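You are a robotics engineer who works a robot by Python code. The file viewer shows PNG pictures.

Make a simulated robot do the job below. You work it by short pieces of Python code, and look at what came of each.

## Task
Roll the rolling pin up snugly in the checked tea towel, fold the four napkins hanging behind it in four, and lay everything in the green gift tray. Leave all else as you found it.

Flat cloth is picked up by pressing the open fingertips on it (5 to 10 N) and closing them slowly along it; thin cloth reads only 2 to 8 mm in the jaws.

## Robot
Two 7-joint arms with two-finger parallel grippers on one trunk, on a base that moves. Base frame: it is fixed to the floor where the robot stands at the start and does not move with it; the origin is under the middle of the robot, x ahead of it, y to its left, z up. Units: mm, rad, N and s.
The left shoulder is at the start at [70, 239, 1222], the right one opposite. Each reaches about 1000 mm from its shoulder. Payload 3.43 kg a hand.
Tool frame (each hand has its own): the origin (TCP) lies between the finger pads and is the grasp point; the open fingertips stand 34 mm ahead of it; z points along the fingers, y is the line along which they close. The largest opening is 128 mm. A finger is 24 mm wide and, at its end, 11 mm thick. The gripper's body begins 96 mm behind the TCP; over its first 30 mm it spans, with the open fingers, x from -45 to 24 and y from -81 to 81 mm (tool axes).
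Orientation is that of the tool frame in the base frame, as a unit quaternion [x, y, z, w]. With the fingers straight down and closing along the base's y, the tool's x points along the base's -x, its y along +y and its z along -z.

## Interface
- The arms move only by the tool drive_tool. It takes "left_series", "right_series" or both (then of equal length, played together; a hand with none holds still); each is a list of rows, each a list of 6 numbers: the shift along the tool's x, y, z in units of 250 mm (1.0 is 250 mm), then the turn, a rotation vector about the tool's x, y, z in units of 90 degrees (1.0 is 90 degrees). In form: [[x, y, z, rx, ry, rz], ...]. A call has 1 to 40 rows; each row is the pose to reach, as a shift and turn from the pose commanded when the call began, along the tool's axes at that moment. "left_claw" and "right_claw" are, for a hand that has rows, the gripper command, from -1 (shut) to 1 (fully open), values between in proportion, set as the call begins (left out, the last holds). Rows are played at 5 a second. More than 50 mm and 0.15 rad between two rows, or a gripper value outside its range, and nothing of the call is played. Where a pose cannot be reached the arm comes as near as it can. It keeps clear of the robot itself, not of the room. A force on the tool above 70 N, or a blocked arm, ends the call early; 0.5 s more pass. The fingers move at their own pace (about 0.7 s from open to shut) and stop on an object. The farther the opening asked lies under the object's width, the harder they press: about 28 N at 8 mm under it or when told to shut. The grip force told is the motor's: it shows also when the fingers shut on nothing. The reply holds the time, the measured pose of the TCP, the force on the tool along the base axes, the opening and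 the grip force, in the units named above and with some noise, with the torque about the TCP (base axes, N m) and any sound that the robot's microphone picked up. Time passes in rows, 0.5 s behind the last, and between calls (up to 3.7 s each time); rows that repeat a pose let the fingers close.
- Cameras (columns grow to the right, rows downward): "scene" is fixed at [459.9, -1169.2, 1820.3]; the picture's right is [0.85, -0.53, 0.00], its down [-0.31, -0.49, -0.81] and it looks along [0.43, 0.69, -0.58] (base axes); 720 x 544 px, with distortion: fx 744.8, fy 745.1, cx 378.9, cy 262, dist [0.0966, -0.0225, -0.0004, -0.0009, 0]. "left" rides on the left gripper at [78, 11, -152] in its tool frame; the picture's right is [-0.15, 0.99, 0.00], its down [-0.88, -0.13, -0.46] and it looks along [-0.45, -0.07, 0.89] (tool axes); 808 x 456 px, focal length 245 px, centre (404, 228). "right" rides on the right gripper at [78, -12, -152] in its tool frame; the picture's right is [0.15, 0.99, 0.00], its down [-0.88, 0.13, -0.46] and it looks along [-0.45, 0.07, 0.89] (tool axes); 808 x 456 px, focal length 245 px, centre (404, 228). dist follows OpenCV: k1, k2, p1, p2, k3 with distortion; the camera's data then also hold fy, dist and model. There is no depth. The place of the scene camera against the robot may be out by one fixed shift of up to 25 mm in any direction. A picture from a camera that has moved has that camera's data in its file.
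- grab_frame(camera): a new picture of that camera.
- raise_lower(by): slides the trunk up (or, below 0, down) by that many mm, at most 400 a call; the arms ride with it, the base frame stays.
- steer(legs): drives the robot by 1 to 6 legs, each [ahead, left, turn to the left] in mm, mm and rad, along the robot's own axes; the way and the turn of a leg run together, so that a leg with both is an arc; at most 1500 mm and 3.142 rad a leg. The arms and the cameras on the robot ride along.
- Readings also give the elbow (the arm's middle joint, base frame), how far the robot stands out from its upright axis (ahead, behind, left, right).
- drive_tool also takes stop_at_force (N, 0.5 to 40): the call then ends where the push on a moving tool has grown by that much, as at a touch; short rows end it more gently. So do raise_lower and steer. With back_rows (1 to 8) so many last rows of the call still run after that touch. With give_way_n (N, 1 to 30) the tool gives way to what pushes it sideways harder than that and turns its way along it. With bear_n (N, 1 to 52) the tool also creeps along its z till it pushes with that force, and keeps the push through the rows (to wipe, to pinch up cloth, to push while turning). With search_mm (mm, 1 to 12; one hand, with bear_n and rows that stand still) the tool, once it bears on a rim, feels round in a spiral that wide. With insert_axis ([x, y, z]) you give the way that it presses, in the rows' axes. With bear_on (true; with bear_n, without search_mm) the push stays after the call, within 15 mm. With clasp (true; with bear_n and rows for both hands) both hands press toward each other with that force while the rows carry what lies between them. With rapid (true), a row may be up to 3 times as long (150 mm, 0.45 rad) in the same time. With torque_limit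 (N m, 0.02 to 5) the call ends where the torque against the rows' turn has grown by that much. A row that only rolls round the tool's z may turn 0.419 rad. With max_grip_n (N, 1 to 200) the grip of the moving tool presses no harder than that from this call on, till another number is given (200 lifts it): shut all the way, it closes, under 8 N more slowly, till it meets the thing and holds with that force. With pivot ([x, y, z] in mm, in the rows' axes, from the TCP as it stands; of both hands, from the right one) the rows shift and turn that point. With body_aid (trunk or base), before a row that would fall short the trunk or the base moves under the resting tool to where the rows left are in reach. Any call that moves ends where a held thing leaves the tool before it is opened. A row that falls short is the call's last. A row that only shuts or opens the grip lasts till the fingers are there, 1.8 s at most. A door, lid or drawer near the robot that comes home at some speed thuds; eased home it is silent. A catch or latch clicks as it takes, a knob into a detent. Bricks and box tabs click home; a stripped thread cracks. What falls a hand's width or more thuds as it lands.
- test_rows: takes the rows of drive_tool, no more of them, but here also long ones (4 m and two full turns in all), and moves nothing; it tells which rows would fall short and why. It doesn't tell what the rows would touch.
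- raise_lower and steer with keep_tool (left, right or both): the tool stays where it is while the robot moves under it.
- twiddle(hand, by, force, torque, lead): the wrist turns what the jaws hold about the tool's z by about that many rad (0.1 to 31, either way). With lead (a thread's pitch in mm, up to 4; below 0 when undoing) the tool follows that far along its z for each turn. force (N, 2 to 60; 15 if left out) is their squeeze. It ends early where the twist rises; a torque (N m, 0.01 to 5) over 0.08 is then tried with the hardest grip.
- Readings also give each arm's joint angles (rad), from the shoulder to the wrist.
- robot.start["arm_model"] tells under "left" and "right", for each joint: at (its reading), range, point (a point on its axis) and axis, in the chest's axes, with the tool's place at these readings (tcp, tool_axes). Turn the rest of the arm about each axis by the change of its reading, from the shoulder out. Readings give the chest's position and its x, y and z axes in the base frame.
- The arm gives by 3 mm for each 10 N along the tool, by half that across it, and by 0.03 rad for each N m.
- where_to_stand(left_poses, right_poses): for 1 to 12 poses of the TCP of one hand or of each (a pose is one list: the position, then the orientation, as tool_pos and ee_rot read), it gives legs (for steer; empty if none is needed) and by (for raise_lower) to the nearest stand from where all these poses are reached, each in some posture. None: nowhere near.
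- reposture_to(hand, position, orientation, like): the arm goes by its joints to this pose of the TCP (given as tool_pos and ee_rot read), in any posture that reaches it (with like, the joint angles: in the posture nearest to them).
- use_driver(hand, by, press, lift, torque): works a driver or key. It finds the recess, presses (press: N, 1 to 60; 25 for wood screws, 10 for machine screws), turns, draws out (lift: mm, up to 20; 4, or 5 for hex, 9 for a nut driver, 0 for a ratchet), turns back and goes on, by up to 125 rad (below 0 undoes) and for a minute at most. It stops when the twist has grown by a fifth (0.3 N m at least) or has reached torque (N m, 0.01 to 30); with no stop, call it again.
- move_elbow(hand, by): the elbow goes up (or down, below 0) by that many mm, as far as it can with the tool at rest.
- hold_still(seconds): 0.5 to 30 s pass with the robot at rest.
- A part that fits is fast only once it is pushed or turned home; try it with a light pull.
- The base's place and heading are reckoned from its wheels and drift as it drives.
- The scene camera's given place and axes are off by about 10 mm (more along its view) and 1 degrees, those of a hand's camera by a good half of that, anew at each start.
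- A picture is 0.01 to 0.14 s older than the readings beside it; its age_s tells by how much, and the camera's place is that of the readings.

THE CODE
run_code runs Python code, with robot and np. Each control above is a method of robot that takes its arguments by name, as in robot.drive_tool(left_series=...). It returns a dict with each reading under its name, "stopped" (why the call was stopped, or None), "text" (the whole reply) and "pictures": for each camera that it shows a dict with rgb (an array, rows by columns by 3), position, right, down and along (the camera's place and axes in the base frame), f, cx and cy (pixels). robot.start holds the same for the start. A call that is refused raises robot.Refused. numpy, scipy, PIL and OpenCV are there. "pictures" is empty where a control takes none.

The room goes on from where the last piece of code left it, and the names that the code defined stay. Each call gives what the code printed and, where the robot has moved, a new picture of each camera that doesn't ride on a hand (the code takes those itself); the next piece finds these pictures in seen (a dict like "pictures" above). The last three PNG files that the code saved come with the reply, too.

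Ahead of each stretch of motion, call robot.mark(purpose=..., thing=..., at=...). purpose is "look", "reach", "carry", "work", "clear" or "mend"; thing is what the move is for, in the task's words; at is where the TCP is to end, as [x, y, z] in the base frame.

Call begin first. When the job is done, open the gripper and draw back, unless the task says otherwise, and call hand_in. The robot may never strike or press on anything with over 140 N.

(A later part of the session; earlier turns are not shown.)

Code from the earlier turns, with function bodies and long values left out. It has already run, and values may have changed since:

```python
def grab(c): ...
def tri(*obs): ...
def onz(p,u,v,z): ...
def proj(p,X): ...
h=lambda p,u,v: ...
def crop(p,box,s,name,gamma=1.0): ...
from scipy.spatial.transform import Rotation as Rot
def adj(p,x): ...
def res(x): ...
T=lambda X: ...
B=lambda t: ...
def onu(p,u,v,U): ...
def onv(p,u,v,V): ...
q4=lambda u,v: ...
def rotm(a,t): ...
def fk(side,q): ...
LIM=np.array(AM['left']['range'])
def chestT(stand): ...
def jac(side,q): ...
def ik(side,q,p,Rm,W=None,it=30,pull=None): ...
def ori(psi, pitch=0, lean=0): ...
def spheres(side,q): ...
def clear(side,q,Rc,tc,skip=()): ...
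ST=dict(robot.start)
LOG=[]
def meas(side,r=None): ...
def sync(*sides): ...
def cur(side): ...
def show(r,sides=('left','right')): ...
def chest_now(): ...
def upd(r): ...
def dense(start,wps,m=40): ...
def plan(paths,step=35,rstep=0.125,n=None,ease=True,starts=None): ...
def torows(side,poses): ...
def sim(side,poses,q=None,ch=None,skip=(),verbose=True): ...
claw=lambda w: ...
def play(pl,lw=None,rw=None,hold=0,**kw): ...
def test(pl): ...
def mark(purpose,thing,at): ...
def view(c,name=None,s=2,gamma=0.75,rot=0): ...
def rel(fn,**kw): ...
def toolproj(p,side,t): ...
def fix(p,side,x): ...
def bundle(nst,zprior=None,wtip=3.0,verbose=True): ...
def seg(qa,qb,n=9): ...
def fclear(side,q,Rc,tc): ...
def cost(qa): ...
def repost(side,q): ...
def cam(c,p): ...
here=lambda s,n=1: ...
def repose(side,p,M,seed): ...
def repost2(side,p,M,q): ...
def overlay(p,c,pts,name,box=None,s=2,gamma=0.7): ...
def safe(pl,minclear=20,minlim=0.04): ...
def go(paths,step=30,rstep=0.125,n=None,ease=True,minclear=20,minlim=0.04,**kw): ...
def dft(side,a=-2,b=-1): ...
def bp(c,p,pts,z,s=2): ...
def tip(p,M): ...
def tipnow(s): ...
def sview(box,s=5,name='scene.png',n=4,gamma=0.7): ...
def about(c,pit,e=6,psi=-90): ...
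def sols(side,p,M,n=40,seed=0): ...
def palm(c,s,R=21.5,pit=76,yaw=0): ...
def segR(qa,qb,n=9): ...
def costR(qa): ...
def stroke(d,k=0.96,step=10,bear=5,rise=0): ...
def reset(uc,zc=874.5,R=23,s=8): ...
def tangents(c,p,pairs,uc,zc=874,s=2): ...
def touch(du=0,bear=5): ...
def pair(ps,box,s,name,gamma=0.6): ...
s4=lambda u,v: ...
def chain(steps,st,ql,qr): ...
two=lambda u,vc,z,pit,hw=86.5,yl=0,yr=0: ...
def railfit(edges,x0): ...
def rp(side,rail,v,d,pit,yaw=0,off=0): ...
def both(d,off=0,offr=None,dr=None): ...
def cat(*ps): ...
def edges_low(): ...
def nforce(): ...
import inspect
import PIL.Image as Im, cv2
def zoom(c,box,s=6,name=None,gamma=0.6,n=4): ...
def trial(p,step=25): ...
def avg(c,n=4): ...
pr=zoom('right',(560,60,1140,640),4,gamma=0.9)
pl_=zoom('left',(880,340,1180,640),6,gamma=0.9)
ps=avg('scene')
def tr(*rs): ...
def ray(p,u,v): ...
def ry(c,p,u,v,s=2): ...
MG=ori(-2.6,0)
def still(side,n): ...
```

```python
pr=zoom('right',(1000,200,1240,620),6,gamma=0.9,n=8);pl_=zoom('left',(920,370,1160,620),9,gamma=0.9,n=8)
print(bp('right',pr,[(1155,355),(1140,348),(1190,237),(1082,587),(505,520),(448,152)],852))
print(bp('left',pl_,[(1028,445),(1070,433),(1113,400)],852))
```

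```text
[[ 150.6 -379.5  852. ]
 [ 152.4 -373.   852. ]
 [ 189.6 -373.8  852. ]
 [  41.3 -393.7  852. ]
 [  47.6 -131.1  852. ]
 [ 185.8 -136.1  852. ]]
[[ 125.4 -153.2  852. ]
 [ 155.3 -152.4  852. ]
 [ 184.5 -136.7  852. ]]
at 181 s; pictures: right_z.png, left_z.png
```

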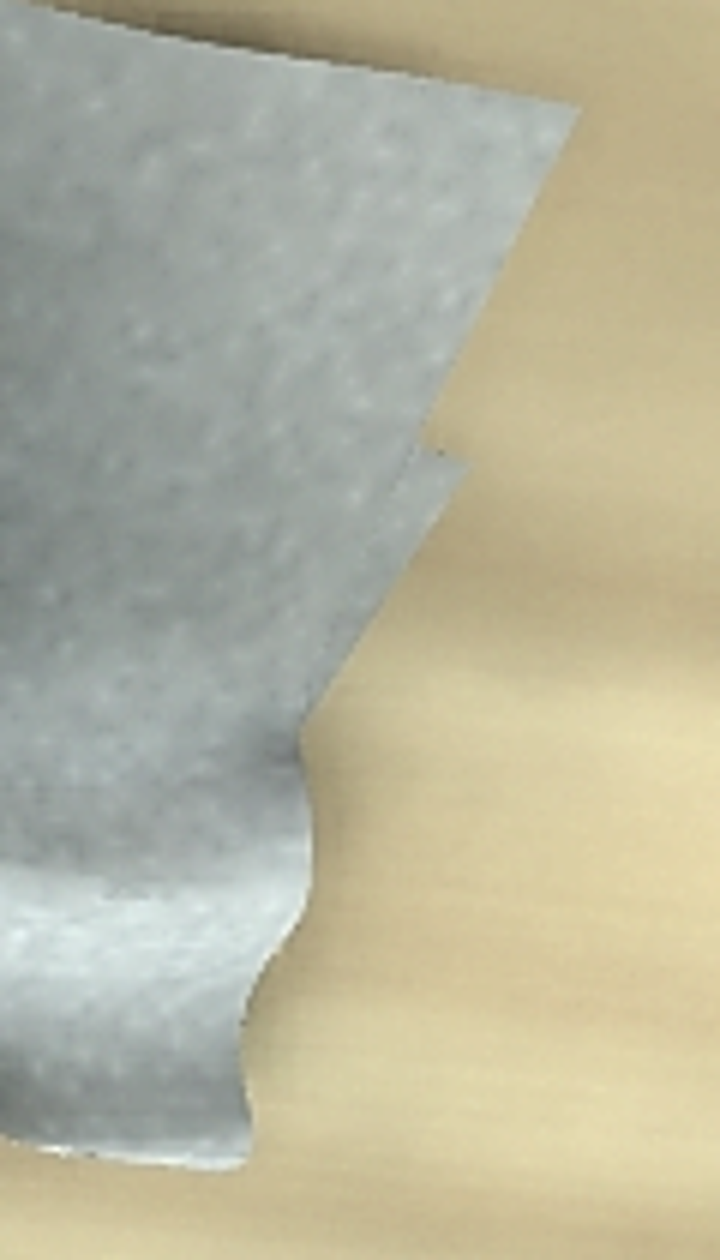

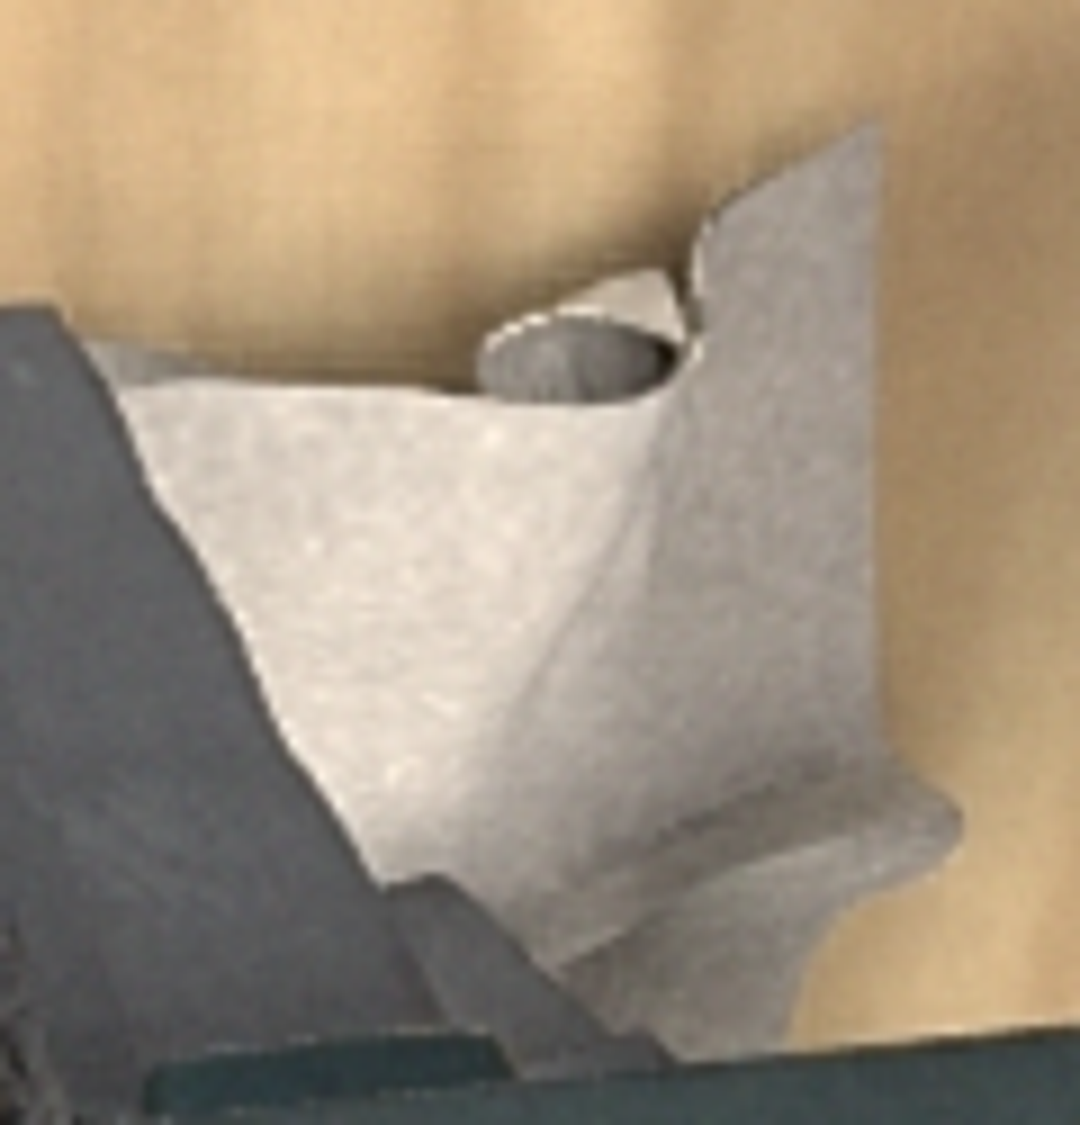

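```python
mark('mend','white napkin',[175,-350,930])
r=play(still('right',4),rw=44,max_grip_n=200)
p0,M0=cur('right');print(p0)
b={'right':[(np.array([112,-260,912.]),ori(-4,0)),(np.array([150,-320,945.]),ori(-50,4)),(np.array([176,-352,930.]),ori(-92.5,0))],
   'left':[(np.array([20,-100,945.]),ori(90,14)),(np.array([100,-135,945.]),ori(90,12)),(np.array([174,-162,925.]),ori(90,4))]}
pl=plan(b,step=20);print(safe(pl))
```

```text
t 182.8 stopped: None {}
  right p [ 110.4 -258.1  885.6] z [-0. -0. -1.] F [ 0.1 -0.8  3. ] w 44.4 g 0.0 elb [-137. -488. 1087.] q [ 0.48  0.11 -1.    1.6   0.46 -1.76 -2.3 ] (115, 'up', 'counter')
[ 110.3815984  -257.99937917  885.5       ]
 sim right 16 q [ 0.42 -0.04 -0.47  1.53  0.17 -1.92 -1.25] elb [-140. -435. 1081.] err 0.0 lim 0.09 (106, 'up', 'counter')
 sim left 16 q [ 0.25  0.06 -0.39  1.78  0.12 -1.94 -0.93] elb [ -99.   30. 1052.] err 0.0 lim 0.06 (20, 'fore', 'shA')
True
at 183 s; pictures: scene
```

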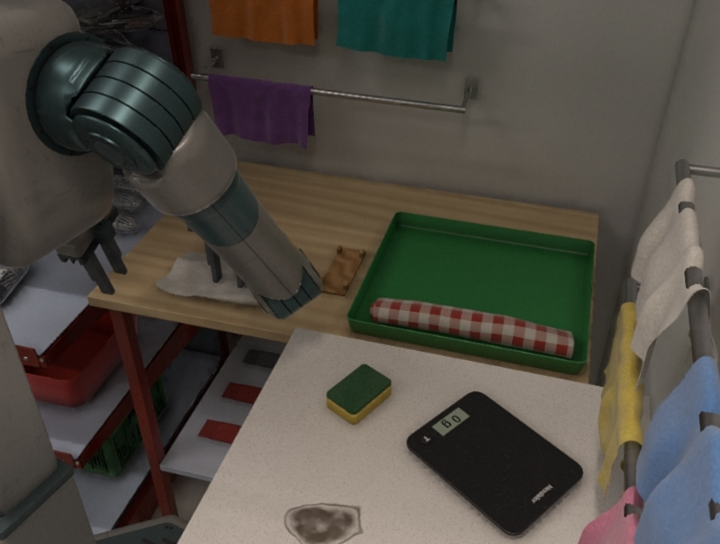

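```python
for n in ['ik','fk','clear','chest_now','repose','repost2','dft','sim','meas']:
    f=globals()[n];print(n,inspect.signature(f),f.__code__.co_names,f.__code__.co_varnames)
print([(j['range']) for j in robot.start['arm_model']['left']['joints']] if 'joints' in robot.start['arm_model']['left'] else robot.start['arm_model']['left'].keys())
print([k for k in ST.keys()])
```

```text
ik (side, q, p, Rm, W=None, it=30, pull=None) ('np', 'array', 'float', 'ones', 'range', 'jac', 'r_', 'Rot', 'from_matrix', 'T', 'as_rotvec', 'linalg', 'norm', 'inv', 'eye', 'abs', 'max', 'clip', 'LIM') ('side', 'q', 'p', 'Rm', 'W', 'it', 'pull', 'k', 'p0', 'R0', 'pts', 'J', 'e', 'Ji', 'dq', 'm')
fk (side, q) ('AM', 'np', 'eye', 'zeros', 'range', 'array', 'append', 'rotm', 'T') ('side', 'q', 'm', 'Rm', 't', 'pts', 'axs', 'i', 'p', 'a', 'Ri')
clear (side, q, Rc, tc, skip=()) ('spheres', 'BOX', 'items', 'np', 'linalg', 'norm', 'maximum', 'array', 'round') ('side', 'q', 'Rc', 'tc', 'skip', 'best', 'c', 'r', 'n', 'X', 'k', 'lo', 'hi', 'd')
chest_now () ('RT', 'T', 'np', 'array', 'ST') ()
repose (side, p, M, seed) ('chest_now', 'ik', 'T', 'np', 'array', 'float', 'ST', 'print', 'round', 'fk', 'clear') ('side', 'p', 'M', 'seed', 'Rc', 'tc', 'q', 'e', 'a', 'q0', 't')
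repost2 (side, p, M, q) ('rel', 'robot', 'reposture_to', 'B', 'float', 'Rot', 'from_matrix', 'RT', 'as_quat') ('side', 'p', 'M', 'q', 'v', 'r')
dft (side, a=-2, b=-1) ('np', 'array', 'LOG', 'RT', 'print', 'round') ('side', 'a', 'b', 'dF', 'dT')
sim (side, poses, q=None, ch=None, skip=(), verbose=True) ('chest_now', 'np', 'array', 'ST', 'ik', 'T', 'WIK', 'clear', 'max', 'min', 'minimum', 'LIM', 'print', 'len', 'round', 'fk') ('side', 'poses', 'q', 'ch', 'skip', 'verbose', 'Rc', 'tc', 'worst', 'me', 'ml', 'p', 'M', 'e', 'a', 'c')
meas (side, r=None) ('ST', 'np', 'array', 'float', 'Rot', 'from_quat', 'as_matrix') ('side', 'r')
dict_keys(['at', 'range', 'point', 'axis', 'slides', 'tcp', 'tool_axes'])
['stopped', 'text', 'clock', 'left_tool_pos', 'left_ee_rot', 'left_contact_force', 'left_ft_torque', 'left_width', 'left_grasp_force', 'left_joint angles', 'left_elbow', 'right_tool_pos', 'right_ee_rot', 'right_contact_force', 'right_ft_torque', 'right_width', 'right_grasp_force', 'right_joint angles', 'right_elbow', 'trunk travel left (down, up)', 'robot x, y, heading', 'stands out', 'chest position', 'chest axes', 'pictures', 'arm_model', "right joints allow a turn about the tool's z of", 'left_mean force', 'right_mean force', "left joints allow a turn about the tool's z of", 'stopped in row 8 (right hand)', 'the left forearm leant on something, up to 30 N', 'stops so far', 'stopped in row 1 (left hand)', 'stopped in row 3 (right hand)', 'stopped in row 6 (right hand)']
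at 183 s; pictures: none, as the robot has not moved
```

```python
from scipy.optimize import least_squares
print(np.array(LIM['left']).round(2).tolist() if isinstance(LIM,dict) else LIM)
o=fk('left',np.array(ST['left_joint angles']));print([np.shape(x) for x in o])
Rc,tc=chest_now();print(Rc.round(2),tc, Rc@o[0]+tc, (np.array(o[2])@Rc.T+tc).round(0))
def ikj(side,p,M,j2,q0=None):
    Rc,tc=chest_now();q0=np.array(ST[side+'_joint angles'] if q0 is None else q0,float)
    def f(q):
        o=fk(side,q);return np.r_[Rc@o[0]+tc-p,200*Rot.from_matrix(Rc@o[1]@M.T).as_rotvec(),300*(q[1]-j2)]
    s=least_squares(f,q0);q=s.x;o=fk(side,q)
    return q,(Rc@np.array(o[2][3])+tc).round(0),clear(side,q,Rc,tc),round(s.cost,2)
for j2 in (0.06,-0.1,-0.2,-0.3):
    q,e,c,er=ikj('left',np.array([174,-162,886.]),ori(90,0),j2);print(j2,q.round(2),e,c,er)
```

```text
[[-1.15192  2.96706]
 [-0.40143  2.56563]
 [-2.56563  2.56563]
 [ 0.03491  2.51327]
 [-2.86234  2.86234]
 [-2.00713  2.00713]
 [-3.00197  3.00197]]
[(3,), (3, 3), (7, 3), (7, 3)]
[[ 0.97  0.22  0.  ]
 [-0.22  0.97 -0.  ]
 [-0.   -0.    1.  ]] [-352.01678133 -171.92041296 1458.5       ] [-29.20966799 -81.2973483  946.45617903] [[-252.  -26. 1459.]
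 [-235.   48. 1459.]
 [-261.   85. 1339.]
 [-299.  151. 1047.]
 [-223.   71. 1068.]
 [ -87.  -79. 1175.]
 [ -74.  -80. 1122.]]
0.06 [ 0.26  0.06 -0.38  1.65  0.16 -1.87 -0.94] [ -96.   29. 1053.] (18, 'fore', 'shA') 0.0
-0.1 [ 0.21 -0.1  -0.19  1.65 -0.06 -1.88 -1.16] [-128.  -28. 1050.] (65, 'fore', 'shA') 0.0
-0.2 [ 0.2  -0.2  -0.07  1.65 -0.19 -1.87 -1.29] [-142.  -64. 1054.] (93, 'fore', 'shA') 0.0
-0.3 [ 0.2  -0.3   0.04  1.65 -0.32 -1.84 -1.41] [-153. -100. 1064.] (102, 'cam', 'brA') 0.0
at 183 s; pictures: none, as the robot has not moved
```

```python
def simchain(paths,ql=None,qr=None,starts=None,step=25):
    out={}
    for s,q in (('left',ql),('right',qr)):
        if s not in paths: continue
        pl=plan({s:paths[s]},step=step,starts=starts)
        print(s,end=':');out[s]=sim(s,pl[s],q=q)
    return out
qL,e,c,er=ikj('left',np.array([174,-162,886.]),ori(90,0),-0.15)
qR,e,c,er=ikj('right',np.array([176,-352,886.]),ori(-90,0),0.0)
st={'left':(np.array([174,-162,886.]),ori(90,0)),'right':(np.array([176,-352,886.]),ori(-90,0))}
F=[two(175,-257,920,12,hw=95),two(185,-257,1010,32,hw=95),two(215,-262,1112,50,hw=95),two(275,-270,1092,48,hw=95),two(390,-270,980,40,hw=95),two(255,-270,865,42,hw=95)]
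for k in range(1,7):
    print(k);o=simchain(cat(*F[:k]),qL,qR,st)
print(o['left'])
```

```text
1
left: sim left 4 q [ 0.13 -0.14 -0.21  1.93 -0.21 -1.9  -1.21] elb [-164.  -40. 1044.] err 0 lim 0.11 (81, 'fore', 'shA')
right: sim right 4 q [ 0.34  0.05 -0.54  1.76  0.16 -1.83 -1.22] elb [-178. -463. 1065.] err 0 lim 0.18 (92, 'up', 'counter')
2
left: sim left 8 q [ 0.06 -0.11 -0.36  2.21 -0.38 -1.8  -1.18] elb [-191.  -23. 1037.] err 0 lim 0.11 (81, 'fore', 'shA')
right: sim right 8 q [ 0.27  0.11 -0.57  2.09  0.04 -1.73 -1.18] elb [-211. -480. 1055.] err 0 lim 0.18 (82, 'up', 'counter')
3
left: sim left 12 q [ 0.11 -0.09 -0.48  2.34 -0.55 -1.71 -1.17] elb [-172.  -21. 1039.] err 0 lim 0.11 (81, 'fore', 'shA')
right: sim right 12 q [ 0.29  0.13 -0.58  2.25 -0.05 -1.62 -1.17] elb [-204. -491. 1059.] err 0 lim 0.18 (82, 'up', 'counter')
4
left: sim left 14 q [ 0.21 -0.08 -0.39  2.17 -0.45 -1.65 -1.16] elb [-131.  -27. 1049.] err 0 lim 0.11 (81, 'fore', 'shA')
right: sim right 14 q [ 0.38  0.11 -0.55  2.05  0.01 -1.53 -1.19] elb [-168. -490. 1073.] err 0 lim 0.18 (82, 'up', 'counter')
5
left: sim left 21 q [ 0.37 -0.05 -0.26  1.64 -0.27 -1.39 -1.11] elb [ -63.  -23. 1072.] err 0 lim 0.11 (27, 'up', 'shA')
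right: sim right 21 q [ 0.55  0.02 -0.54  1.42  0.08 -1.23 -1.23] elb [ -97. -466. 1110.] err 0 lim 0.18 (82, 'up', 'counter')
6
left: sim left 28 q [ 0.01 -0.05 -0.35  1.74 -0.45 -1.15 -0.95] elb [-208.    8. 1032.] err 0 lim 0.11 (28, 'up', 'shA')
right: sim right 28 q [ 0.2   0.13 -0.58  1.63 -0.07 -1.04 -1.15] elb [-243. -480. 1046.] err 0 lim 0.18 (55, 'body', 'table')
[ 0.00822174 -0.04968834 -0.35116361  1.73988897 -0.45111841 -1.1513002  -0.95278895]
at 183 s; pictures: none, as the robot has not moved
```

```python
qL,e,c,er=ikj('left',np.array([174,-162,886.]),ori(90,0),-0.27)
F=[two(175,-257,920,12,hw=95),two(180,-260,1010,32,hw=95),two(190,-275,1112,50,hw=95),two(250,-285,1092,48,hw=95),two(360,-285,980,42,hw=95),two(230,-285,865,42,hw=95)]
for k in (3,5,6):
    print(k);o=simchain(cat(*F[:k]),qL,qR,st)
q1,e,c,er=ikj('left',np.array([170,-162,925.]),ori(90,3),-0.27);print(q1.round(2),e,c)
repose('left',np.array([170,-162,925.]),ori(90,3),q1)
```

```text
3
left: sim left 11 q [-0.01 -0.27 -0.43  2.37 -0.66 -1.6  -1.33] elb [-237.  -81. 1049.] err 0 lim 0.12 (102, 'cam', 'brA')
right: sim right 11 q [ 0.25  0.17 -0.57  2.33 -0.04 -1.63 -1.17] elb [-225. -503. 1055.] err 0 lim 0.18 (81, 'up', 'counter')
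5
left: sim left 20 q [ 0.27 -0.19 -0.16  1.72 -0.41 -1.33 -1.23] elb [-115.  -70. 1064.] err 0 lim 0.12 (96, 'fore', 'shA')
right: sim right 20 q [ 0.47  0.07 -0.54  1.56  0.07 -1.24 -1.22] elb [-130. -482. 1091.] err 0 lim 0.18 (81, 'up', 'counter')
6
left: sim left 27 q [-0.07 -0.2  -0.25  1.77 -0.54 -1.08 -1.08] elb [-254.  -43. 1039.] err 0 lim 0.12 (55, 'body', 'table')
right: sim right 27 q [ 0.14  0.17 -0.57  1.7  -0.05 -1.05 -1.16] elb [-269. -493. 1043.] err 0 lim 0.18 (55, 'body', 'table')
[ 0.18 -0.27 -0.03  1.78 -0.29 -1.92 -1.38] [-157.  -89. 1059.] (102, 'cam', 'brA')
q [ 0.18 -0.27 -0.03  1.78 -0.29 -1.92 -1.38] 0 elb [ 173.  125. -399.] [(52, 'cam', 'shA'), (37, 'cam', 'shA'), (54, 'cam', 'shA'), (74, 'cam', 'shA'), (102, 'cam', 'brA')] [array([ 42., -90., 936.]), array([  99., -102.,  929.]), array([ 142., -125.,  926.])]
at 183 s; pictures: none, as the robot has not moved
```

```python
mark('mend','white napkin',[176,-355,925])
b={'right':[(np.array([112,-260,912.]),ori(-4,0)),(np.array([150,-325,940.]),ori(-50,3)),(np.array([176,-358,925.]),ori(-90,1))],
   'left':[(np.array([45,-135,940.]),ori(90,13))]}
r=go(b,step=22,rw=40,minlim=0.0)
repose('left',np.array([170,-162,925.]),ori(90,3),q1)
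try:
    r=repost2('left',np.array([170,-162,925.]),ori(90,3),q1)
except robot.Refused as e: print('refused',e)
pl_=view('left');pr=view('right')
```

```text
Traceback (most recent call last):
  File "code103", line 4, in <module>
    r=go(b,step=22,rw=40,minlim=0.0)
  File "code31", line 15, in go
    pl=plan(paths,step=step,rstep=rstep,n=n,ease=ease)
  File "code9", line 35, in plan
    cost=c if cost is None else np.maximum(cost,c)
                                ~~~~~~~~~~^^^^^^^^
ValueError: operands could not be broadcast together with shapes (120,) (40,)
at 183 s; pictures: none, as the robot has not moved
```

```python
b={'right':[(np.array([112,-260,912.]),ori(-4,0)),(np.array([150,-325,940.]),ori(-50,3)),(np.array([176,-358,925.]),ori(-90,1))],
   'left':[(np.array([-18,-85,945.]),ori(90,14)),(np.array([15,-112,943.]),ori(90,13.5)),(np.array([45,-135,940.]),ori(90,13))]}
r=go(b,step=22,rw=40,minlim=0.0)
repose('left',np.array([170,-162,925.]),ori(90,3),q1)
try:
    r=repost2('left',np.array([170,-162,925.]),ori(90,3),q1)
except robot.Refused as e: print('refused',e)
pl_=view('left');pr=view('right')
```

```text
sim right 15 q [ 0.41 -0.01 -0.48  1.54  0.18 -1.89 -1.29] elb [-145. -444. 1079.] err 0.0 lim 0.11 (106, 'up', 'counter')
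 sim left 15 q [-0.06  0.13 -0.53  2.21 -0.08 -1.93 -0.84] elb [-223.   86. 1031.] err 0.0 lim 0.08 (46, 'cam', 'shA')
t 186.4 stopped: None {}
  right p [ 175.1 -357.8  922.5] z [ 0.02 -0.   -1.  ] F [-0.7  0.1  0.8] w 39.4 g 0.0 elb [-149. -443. 1075.] q [ 0.4  -0.02 -0.48  1.56  0.17 -1.9  -1.28] (105, 'up', 'counter')
  left p [  44.1 -138.   939.6] z [ 0.22 -0.   -0.97] F [-1.1 -0.3 -0.4] w 40.1 g 0.0 elb [-224.   85. 1031.] q [-0.07  0.13 -0.53  2.22 -0.08 -1.93 -0.83] (76, 'cam', 'shA')
q [ 0.18 -0.27 -0.03  1.79 -0.29 -1.92 -1.38] 0 elb [ 172.  125. -399.] [(76, 'cam', 'shA'), (74, 'fore', 'shA'), (77, 'fore', 'shA'), (92, 'fore', 'shA'), (102, 'cam', 'shA')] [array([  91., -139.,  941.]), array([ 129., -141.,  938.]), array([ 156., -148.,  933.])]
refused it found no way there; nothing moved
at 186 s; pictures: scene, left.png, right.png
```

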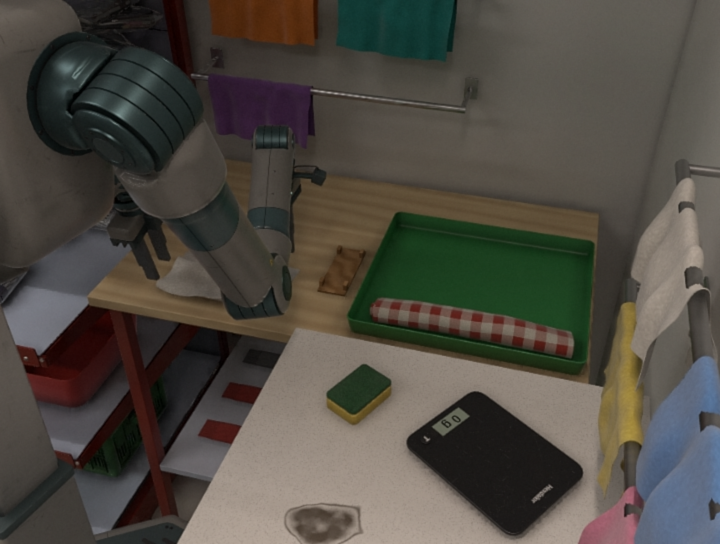

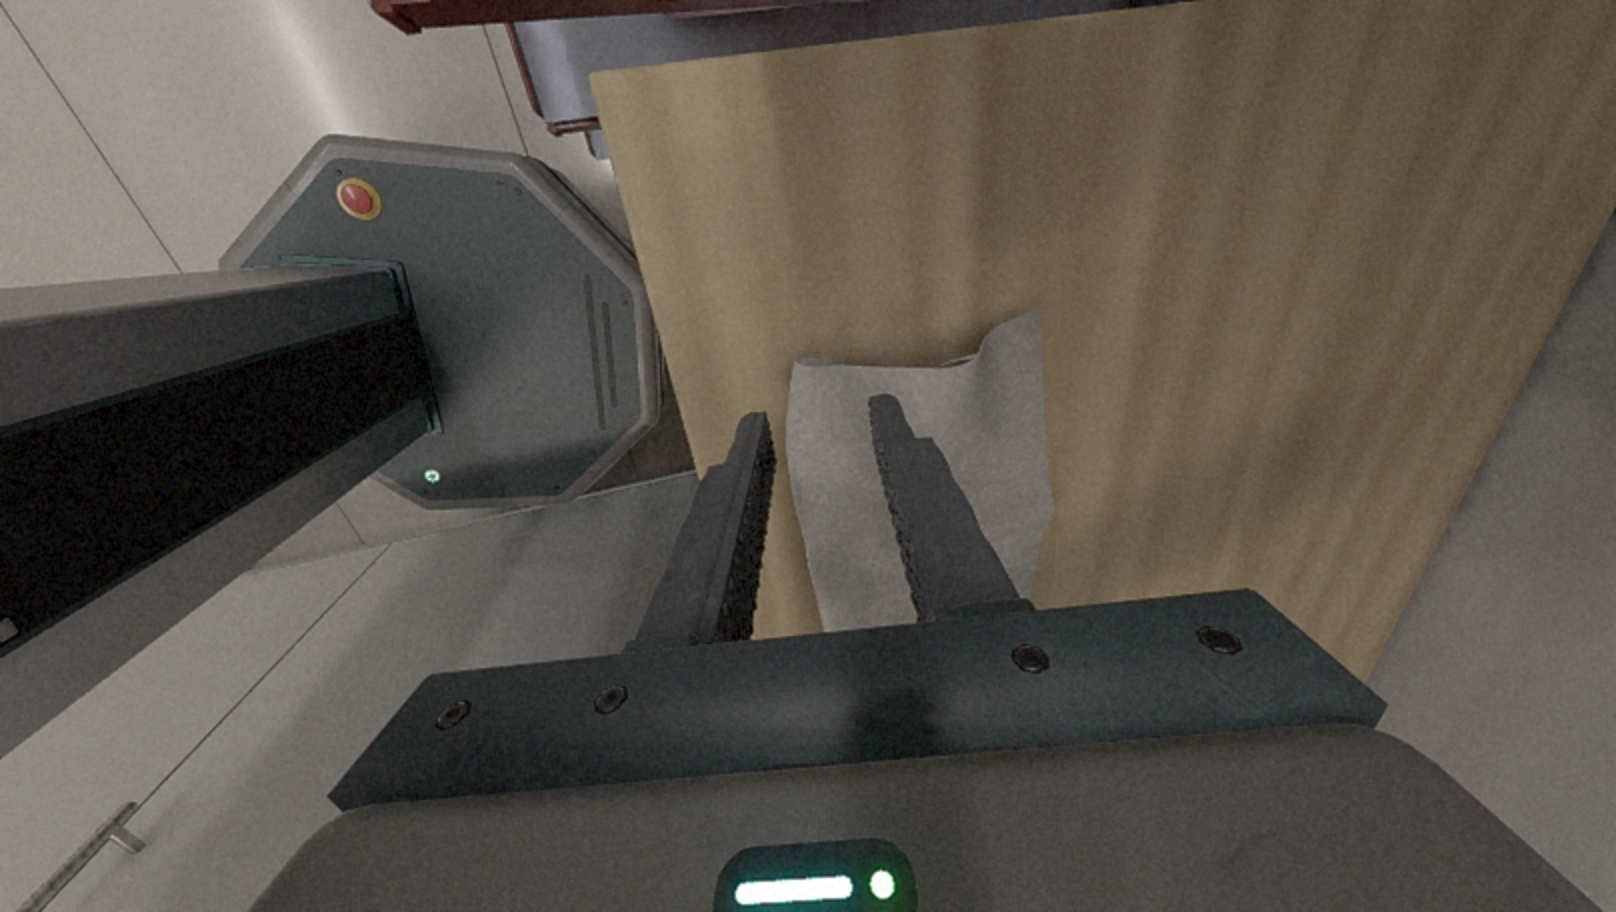

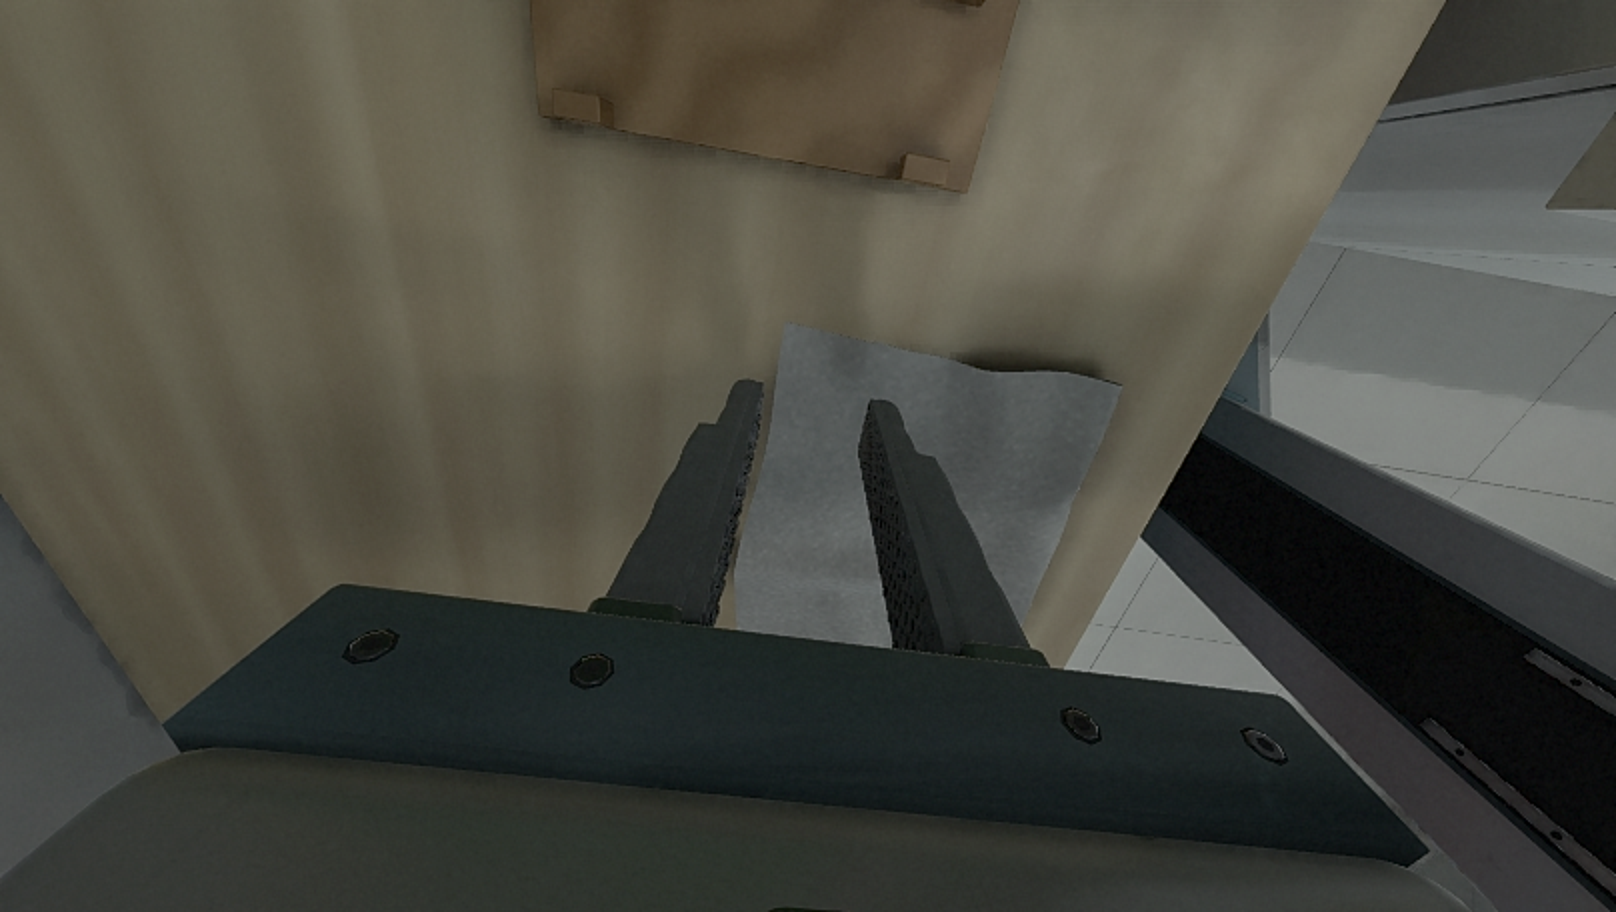

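```python
done=False
for j2,pos,pit in [(-0.25,[150,-150,930.],10),(-0.2,[150,-150,930.],10),(-0.15,[150,-150,930.],10),(-0.2,[120,-135,935.],12),(-0.12,[120,-135,935.],12)]:
    q1,e,c,er=ikj('left',np.array(pos),ori(90,pit),j2);print(j2,q1.round(2),e,c)
    try:
        r=repost2('left',np.array(pos),ori(90,pit),q1);done=True;break
    except robot.Refused as ex: print('refused',ex)
pl_=view('left')
```

```text
-0.25 [ 0.07 -0.25 -0.09  1.93 -0.31 -1.84 -1.37] [-200.  -73. 1048.] (90, 'cam', 'shA')
refused it found no way there; nothing moved
-0.2 [ 0.07 -0.2  -0.13  1.93 -0.26 -1.86 -1.3 ] [-193.  -55. 1043.] (90, 'cam', 'shA')
refused it found no way there; nothing moved
-0.15 [ 0.08 -0.15 -0.18  1.93 -0.21 -1.87 -1.24] [-185.  -36. 1040.] (89, 'fore', 'shA')
t 188.4 stopped: None {}
  left p [ 150.3 -150.4  929.6] z [ 0.18  0.   -0.98] F [-0.5 -0.2 -0.1] w 40.1 g 0.0 elb [-185.  -32. 1039.] q [ 0.08 -0.14 -0.19  1.95 -0.2  -1.88 -1.23] (87, 'fore', 'shA')
  right p [ 175.1 -358.3  922.4] z [ 0.02 -0.   -1.  ] F [ 0.2 -0.2  0.6] w 39.4 g 0.1 elb [-149. -443. 1075.] q [ 0.4  -0.01 -0.48  1.56  0.17 -1.9  -1.28] (105, 'up', 'counter')
 base [-353. -175.    0.] -13.0 chest [-351. -173. 1459.] [-939.0, 1.0]
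at 188 s; pictures: scene, left.png
```

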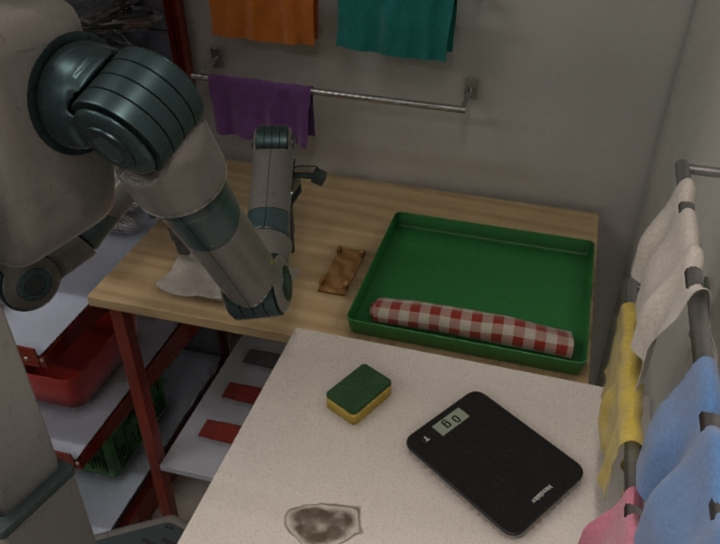

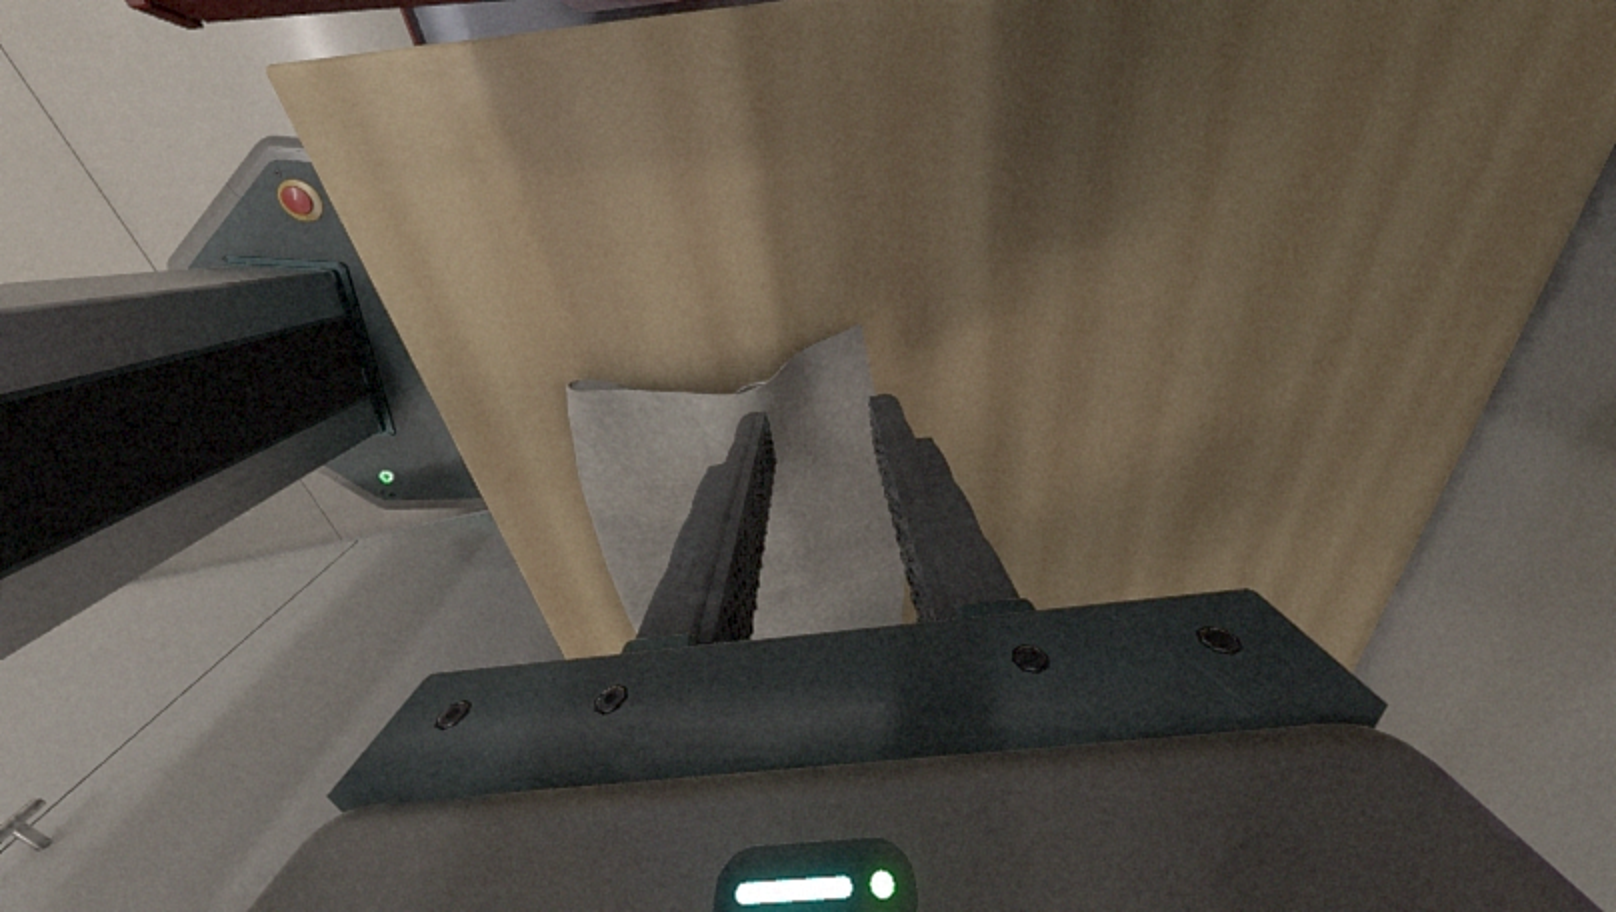

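```python
pr=avg('right');pl_=avg('left')
print(bp('left',pl_,[(860,326),(871,393),(790,355),(567,383)],852))
print(bp('right',pr,[(788,323),(765,470),(737,570),(1122,385),(960,363)],852))
```

```text
[[ 188.3 -121.7  852. ]
 [ 190.5 -155.8  852. ]
 [ 153.2 -129.   852. ]
 [  51.7 -122.3  852. ]]
[[ 192.4 -385.5  852. ]
 [ 194.1 -312.2  852. ]
 [ 202.5 -246.4  852. ]
 [  41.  -382.1  852. ]
 [ 114.8 -380.3  852. ]]
at 188 s; pictures: none, as the robot has not moved
```

```python
mark('mend','white napkin',[181,-350,885])
b={'left':[(np.array([177,-157,905.]),ori(92,0)),(np.array([179,-158,889.]),ori(93,-0.8))],
   'right':[(np.array([180,-351,905.]),ori(-89,0)),(np.array([181.5,-350,890.]),ori(-88.5,-0.8))]}
r=go(b,step=12,lw=28,rw=28,minlim=0.03)
s2=lambda n:{**still('left',n),**still('right',n)}
r=play(s2(5),bear_n=7)
dft('left');dft('right')
r=play(s2(6),lw=0,rw=0,bear_n=7,max_grip_n=20)
pl_=view('left');pr=view('right')
```

```text
sim left 6 q [ 0.22 -0.16 -0.1   1.65 -0.14 -1.89 -1.21] elb [-131.  -52. 1054.] err 0.0 lim 0.08 (80, 'fore', 'shA')
 sim right 6 q [ 0.42 -0.03 -0.49  1.41  0.18 -1.81 -1.32] elb [-139. -437. 1081.] err 0.0 lim 0.12 (107, 'up', 'counter')
t 190.3 stopped: None {}
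  left p [ 178.3 -157.5  888.9] z [-0.02 -0.   -1.  ] F [-0.5 -0.5  0.6] w 28.1 g 0.0 elb [-128.  -38. 1050.] q [ 0.21 -0.12 -0.14  1.67 -0.09 -1.91 -1.16] (70, 'fore', 'shA')
  right p [ 181.4 -349.8  890.9] z [-0.02  0.01 -1.  ] F [ 0.  -0.3  1. ] w 28.4 g 0.1 elb [-141. -438. 1079.] q [ 0.41 -0.03 -0.49  1.44  0.18 -1.83 -1.31] (109, 'up', 'counter')
t 192.2 stopped: None {}
  left p [ 178.2 -157.9  885.4] z [-0.01 -0.   -1.  ] F [ 0.1 -0.8  6.8] w 28.2 g 0.0 elb [-129.  -37. 1050.] q [ 0.21 -0.12 -0.14  1.66 -0.09 -1.89 -1.16] (69, 'fore', 'shA')
  right p [ 180.8 -349.9  885.1] z [-0.02  0.   -1.  ] F [-1.1  0.2  8.1] w 25.8 g 1.1 elb [-142. -439. 1078.] q [ 0.41 -0.03 -0.5   1.42  0.18 -1.81 -1.31] (109, 'up', 'counter')
left dF [ 0.6 -0.3  6.2] dT [-0.049 -0.009  0.   ] centre of pressure u,v -1.7 -6.5
right dF [-1.2  0.5  7.1] dT [-0.05   0.182  0.   ] centre of pressure u,v -20.1 -9.6
t 198.4 stopped: None {}
  left p [ 178.3 -157.6  885.4] z [-0.02 -0.01 -1.  ] F [-1.1 -1.3  7.4] w 0.0 g 10.8 elb [-128.  -36. 1050.] q [ 0.21 -0.12 -0.14  1.66 -0.08 -1.9  -1.16] (69, 'fore', 'shA')
  right p [ 181.5 -348.4  886.4] z [-0.01  0.01 -1.  ] F [-1.7  2.4  7. ] w 1.8 g 16.8 elb [-141. -438. 1079.] q [ 0.41 -0.03 -0.5   1.42  0.18 -1.81 -1.31] (110, 'up', 'counter')
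at 198 s; pictures: scene, left.png, right.png
```

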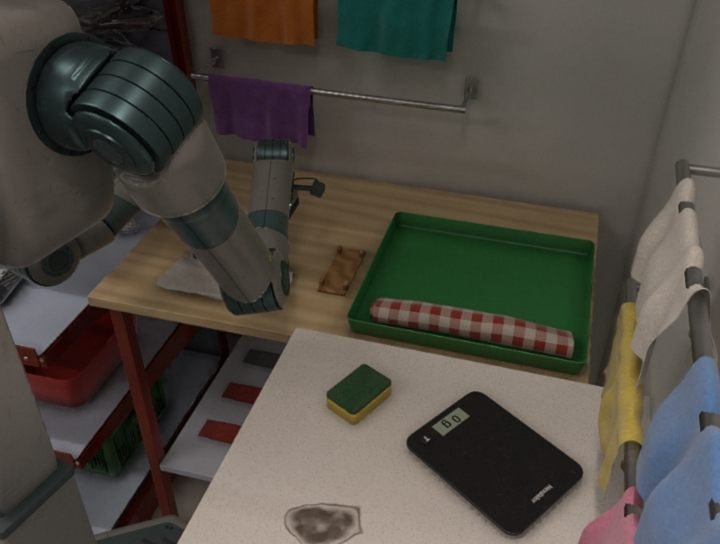

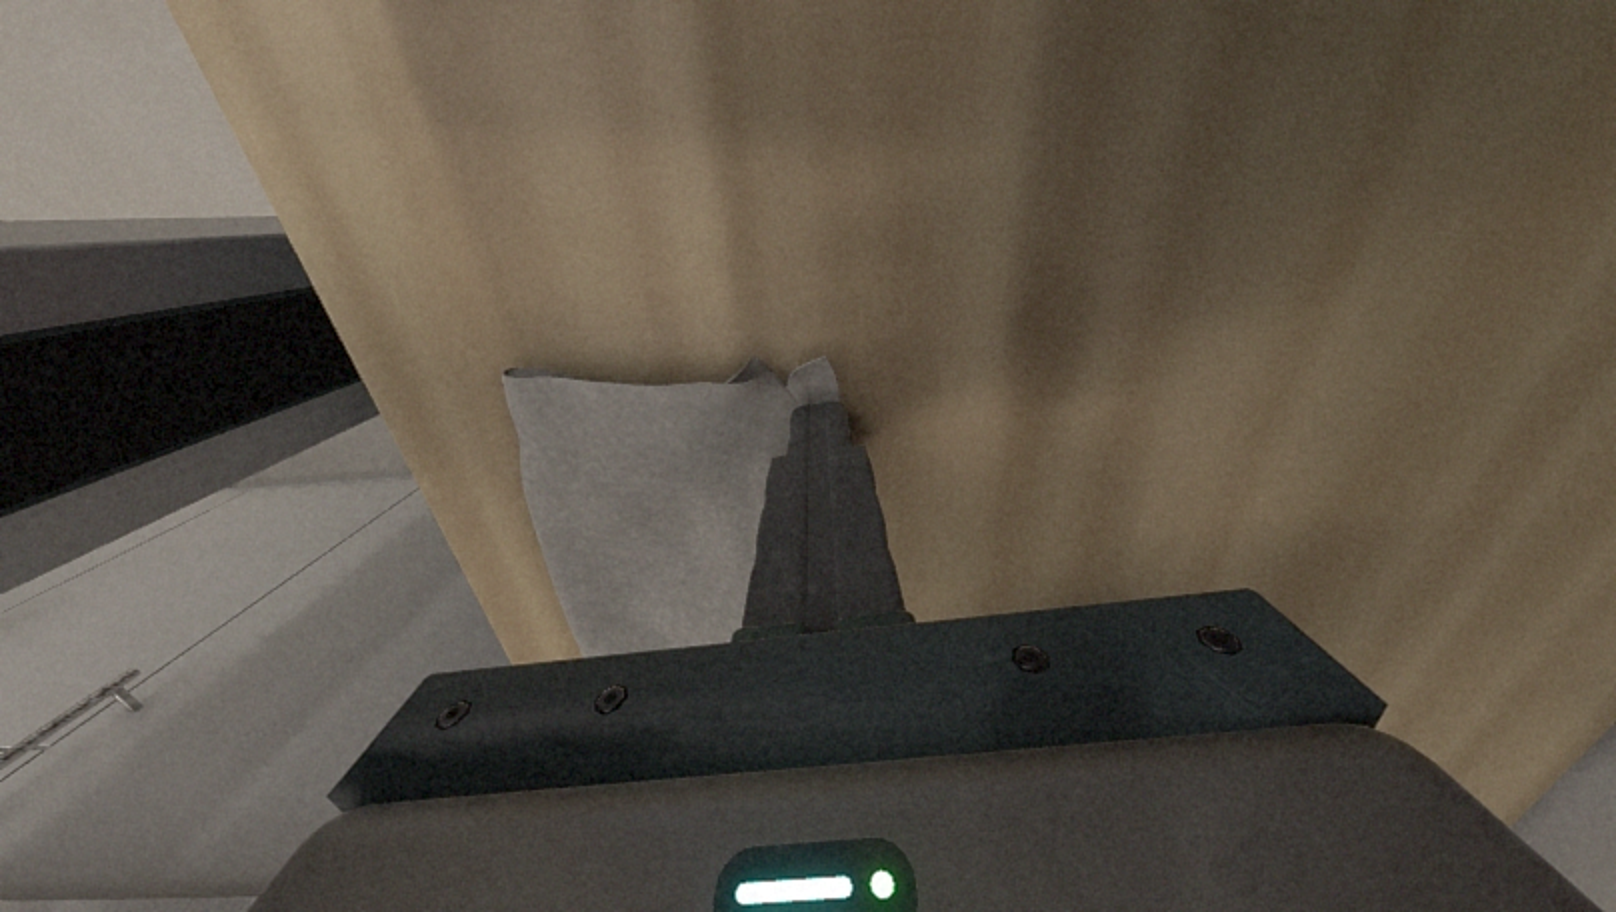

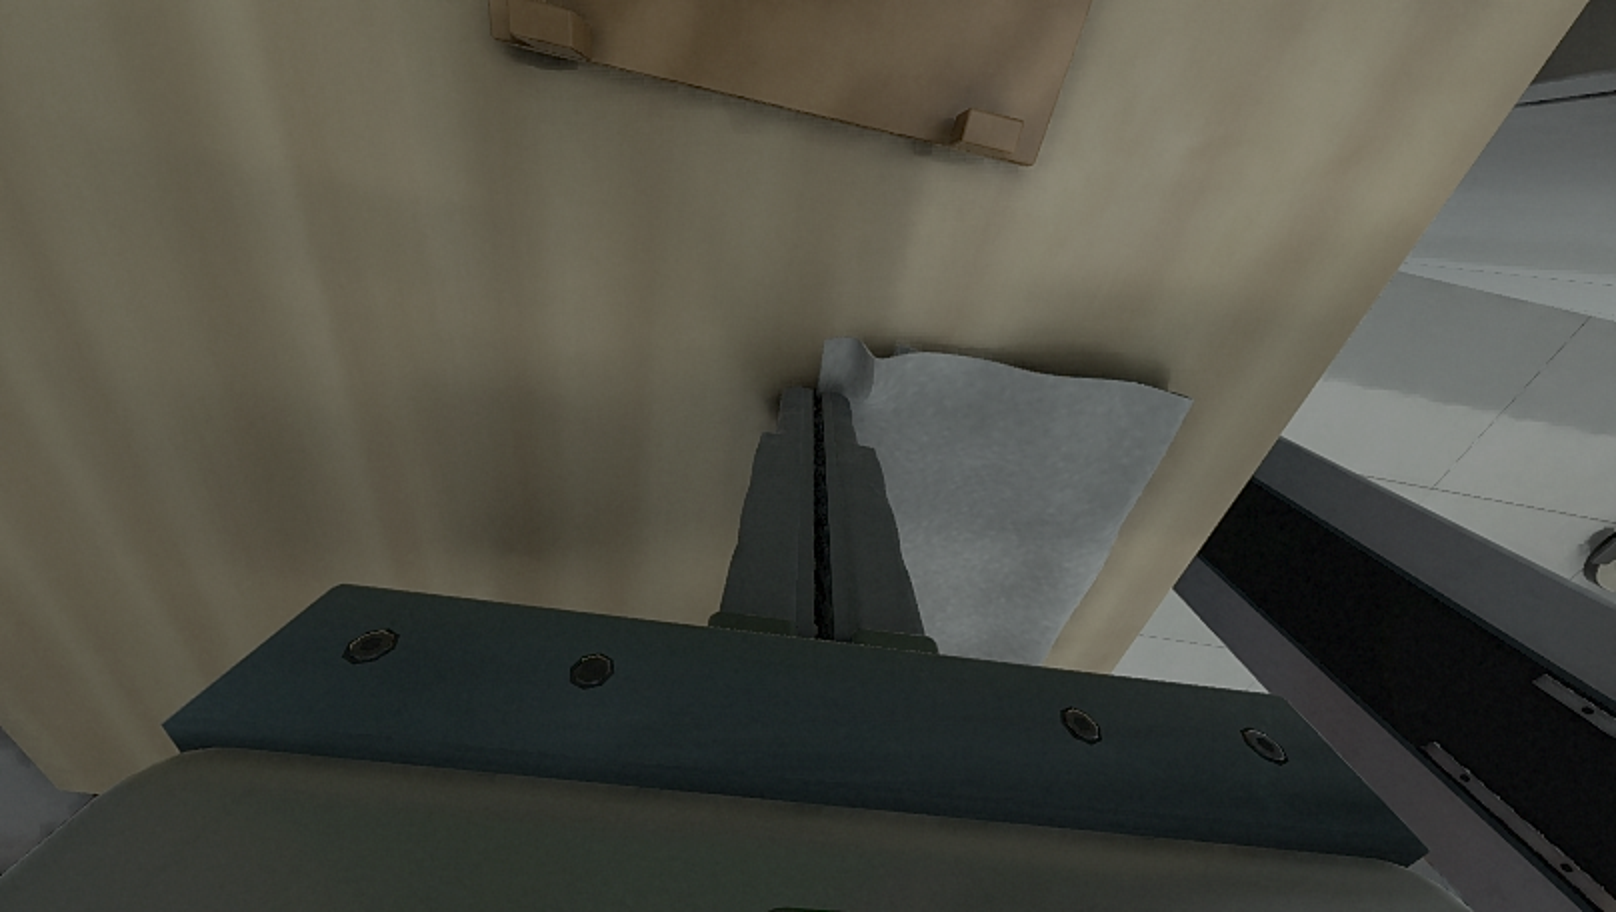

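```python
pl_=zoom('left',(700,320,920,480),10,gamma=0.8,n=8);pr=zoom('right',(740,300,1020,480),8,gamma=0.8,n=8)
for i in range(-3,0): print(LOG[i]['text'][:1500] if 'text' in LOG[i] else LOG[i].keys());print()
```

```text
clock: 190.3
left_tool_pos: [827.7, 156.6, 888.9]
left_ee_rot: [0.379, 0.926, -0.008, -0.003]
left_contact_force: [0.0, -0.7, 0.6]
left_ft_torque: [0.12, 0.01, -0.01]
left_width: 28.1
left_grasp_force: 0.0
left_joint angles: [0.211, -0.124, -0.141, 1.67, -0.087, -1.909, -1.155]
left_elbow: [521.0, 38.0, 1050.0]
right_tool_pos: [960.0, 17.0, 890.9]
right_ee_rot: [0.921, -0.389, -0.006, 0.006]
right_contact_force: [0.2, -0.2, 1.0]
right_ft_torque: [0.04, 0.02, 0.0]
right_width: 28.4
right_grasp_force: 0.1
right_joint angles: [0.414, -0.028, -0.494, 1.438, 0.183, -1.827, -1.314]
right_elbow: [781.9, -266.0, 1079.0]
left joints allow a turn about the tool's z of: [2.793, 0.0]
right joints allow a turn about the tool's z of: [0.698, -2.269]
trunk travel left (down, up): [-939.0, 1.0]
robot x, y, heading: [447.7, -215.3, 0.515]
stands out: [630.0, 300.0, 310.0, 300.0]
chest position: [448.6, -212.1, 1458.2]
chest axes: [[0.8699, 0.4932, -0.0033], [-0.4932, 0.8699, -0.0001], [0.0028, 0.0017, 1.0]]
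stops so far: 1

clock: 192.2
left_tool_pos: [827.9, 156.2, 885.4]
left_ee_rot: [0.379, 0.926, -0.007, -0.002]
left_contact_force: [0.6, -0.5, 6.8]
left_mean force: [0.2, -0.75, 5.58]
left_ft_torque: [0.09, -0.03, -0.01]
left_width: 28.2
left_grasp_force: 0.0
left_joint angles: [0.211, -0.122, -0.141, 1.658, -0.086, -1.894, -1.155]
left_elbow: [520.0, 38.0, 1050.0]
right_tool_pos: [959.6, 16.5, 885.1]
right_ee_rot: [0.921, -0.389, -0.005, 0.007]
right_contact_force: [-1.0, -0.6, 8.1]
right_mean force: [-0.3, -0.3, 3.17]
right_ft_torque: [-0.12, 0.12, 0.0]
right_width: 25.8
right_grasp_force: 1.1
right_joint angles: [0.414, -0.028, -0.497, 1.421, 0.18, -1.81, -1.314]
right_elbow: [782.0, -267.0, 1078.0]
left joints allow a turn about the tool's z of: [2.793, 0.0]
right joints allow a turn about the tool's z of: [0.698, -2.269]
trunk travel left (down, up): [-939.0, 1.0]
robot x, y, heading: [447.7, -215.3, 0.515]
stands out: [630.0, 300.0, 310.0, 310.0]
chest position: [447.2, -213.1, 1458.3]
chest axes: [[0.8699, 0.4932, -0.002], [-0.4932, 0.8699, 0.0001], [0.0018, 0.001, 1.0]]
stops so far: 1

clock: 198.4
left_tool_pos: [827.8, 156.5, 885.4]
left_ee_rot: [0.379, 0.925, -0.009, -0.001]
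left_contact_force: [0.0, -1.7, 7.4]
left_mean force: [0.09, -1.75, 6.99]
left_ft_torque: [0.05, 0.05, 0.02]
left_width: 0.0
left_grasp_force: 10.8
left_joint angles: [0.211, -0.122, -0.14, 1.658, -0.082, -1.895, -1.155]
left_elbow: [520.0, 39.0, 1050.0]
right_tool_pos: [959.1, 18.1, 886.4]
right_ee_rot: [0.922, -0.388, -0.006, 0.004]
right_contact_force: [-2.9, 0.6, 7.0]
right_mean force: [-2.86, 0.64, 7.05]
right_ft_torque: [0.04, 0.05, 0.0]
right_width: 1.8
right_grasp_force: 16.8
right_joint angles: [0.414, -0.03, -0.497, 1.422, 0.183, -1.808, -1.314]
right_elbow: [782.0, -266.0, 1079.0]
left joints allow a turn about the tool's z of: [2.793, 0.0]
right joints allow a turn about the tool's z of: [0.698, -2.269]
trunk travel left (down, up): [-939.0, 1.0]
robot x, y, heading: [447.7, -215.2, 0.515]
stands out: [630.0, 300.0, 310.0, 310.0]
chest position: [447.0, -213.0, 1458.3]
chest axes: [[0.8699, 0.4932, -0.0019], [-0.4932, 0.8699, -0.0001], [0.0016, 0.001, 1.0]]
stops so far: 1
at 198 s; pictures: left_z.png, right_z.png
```

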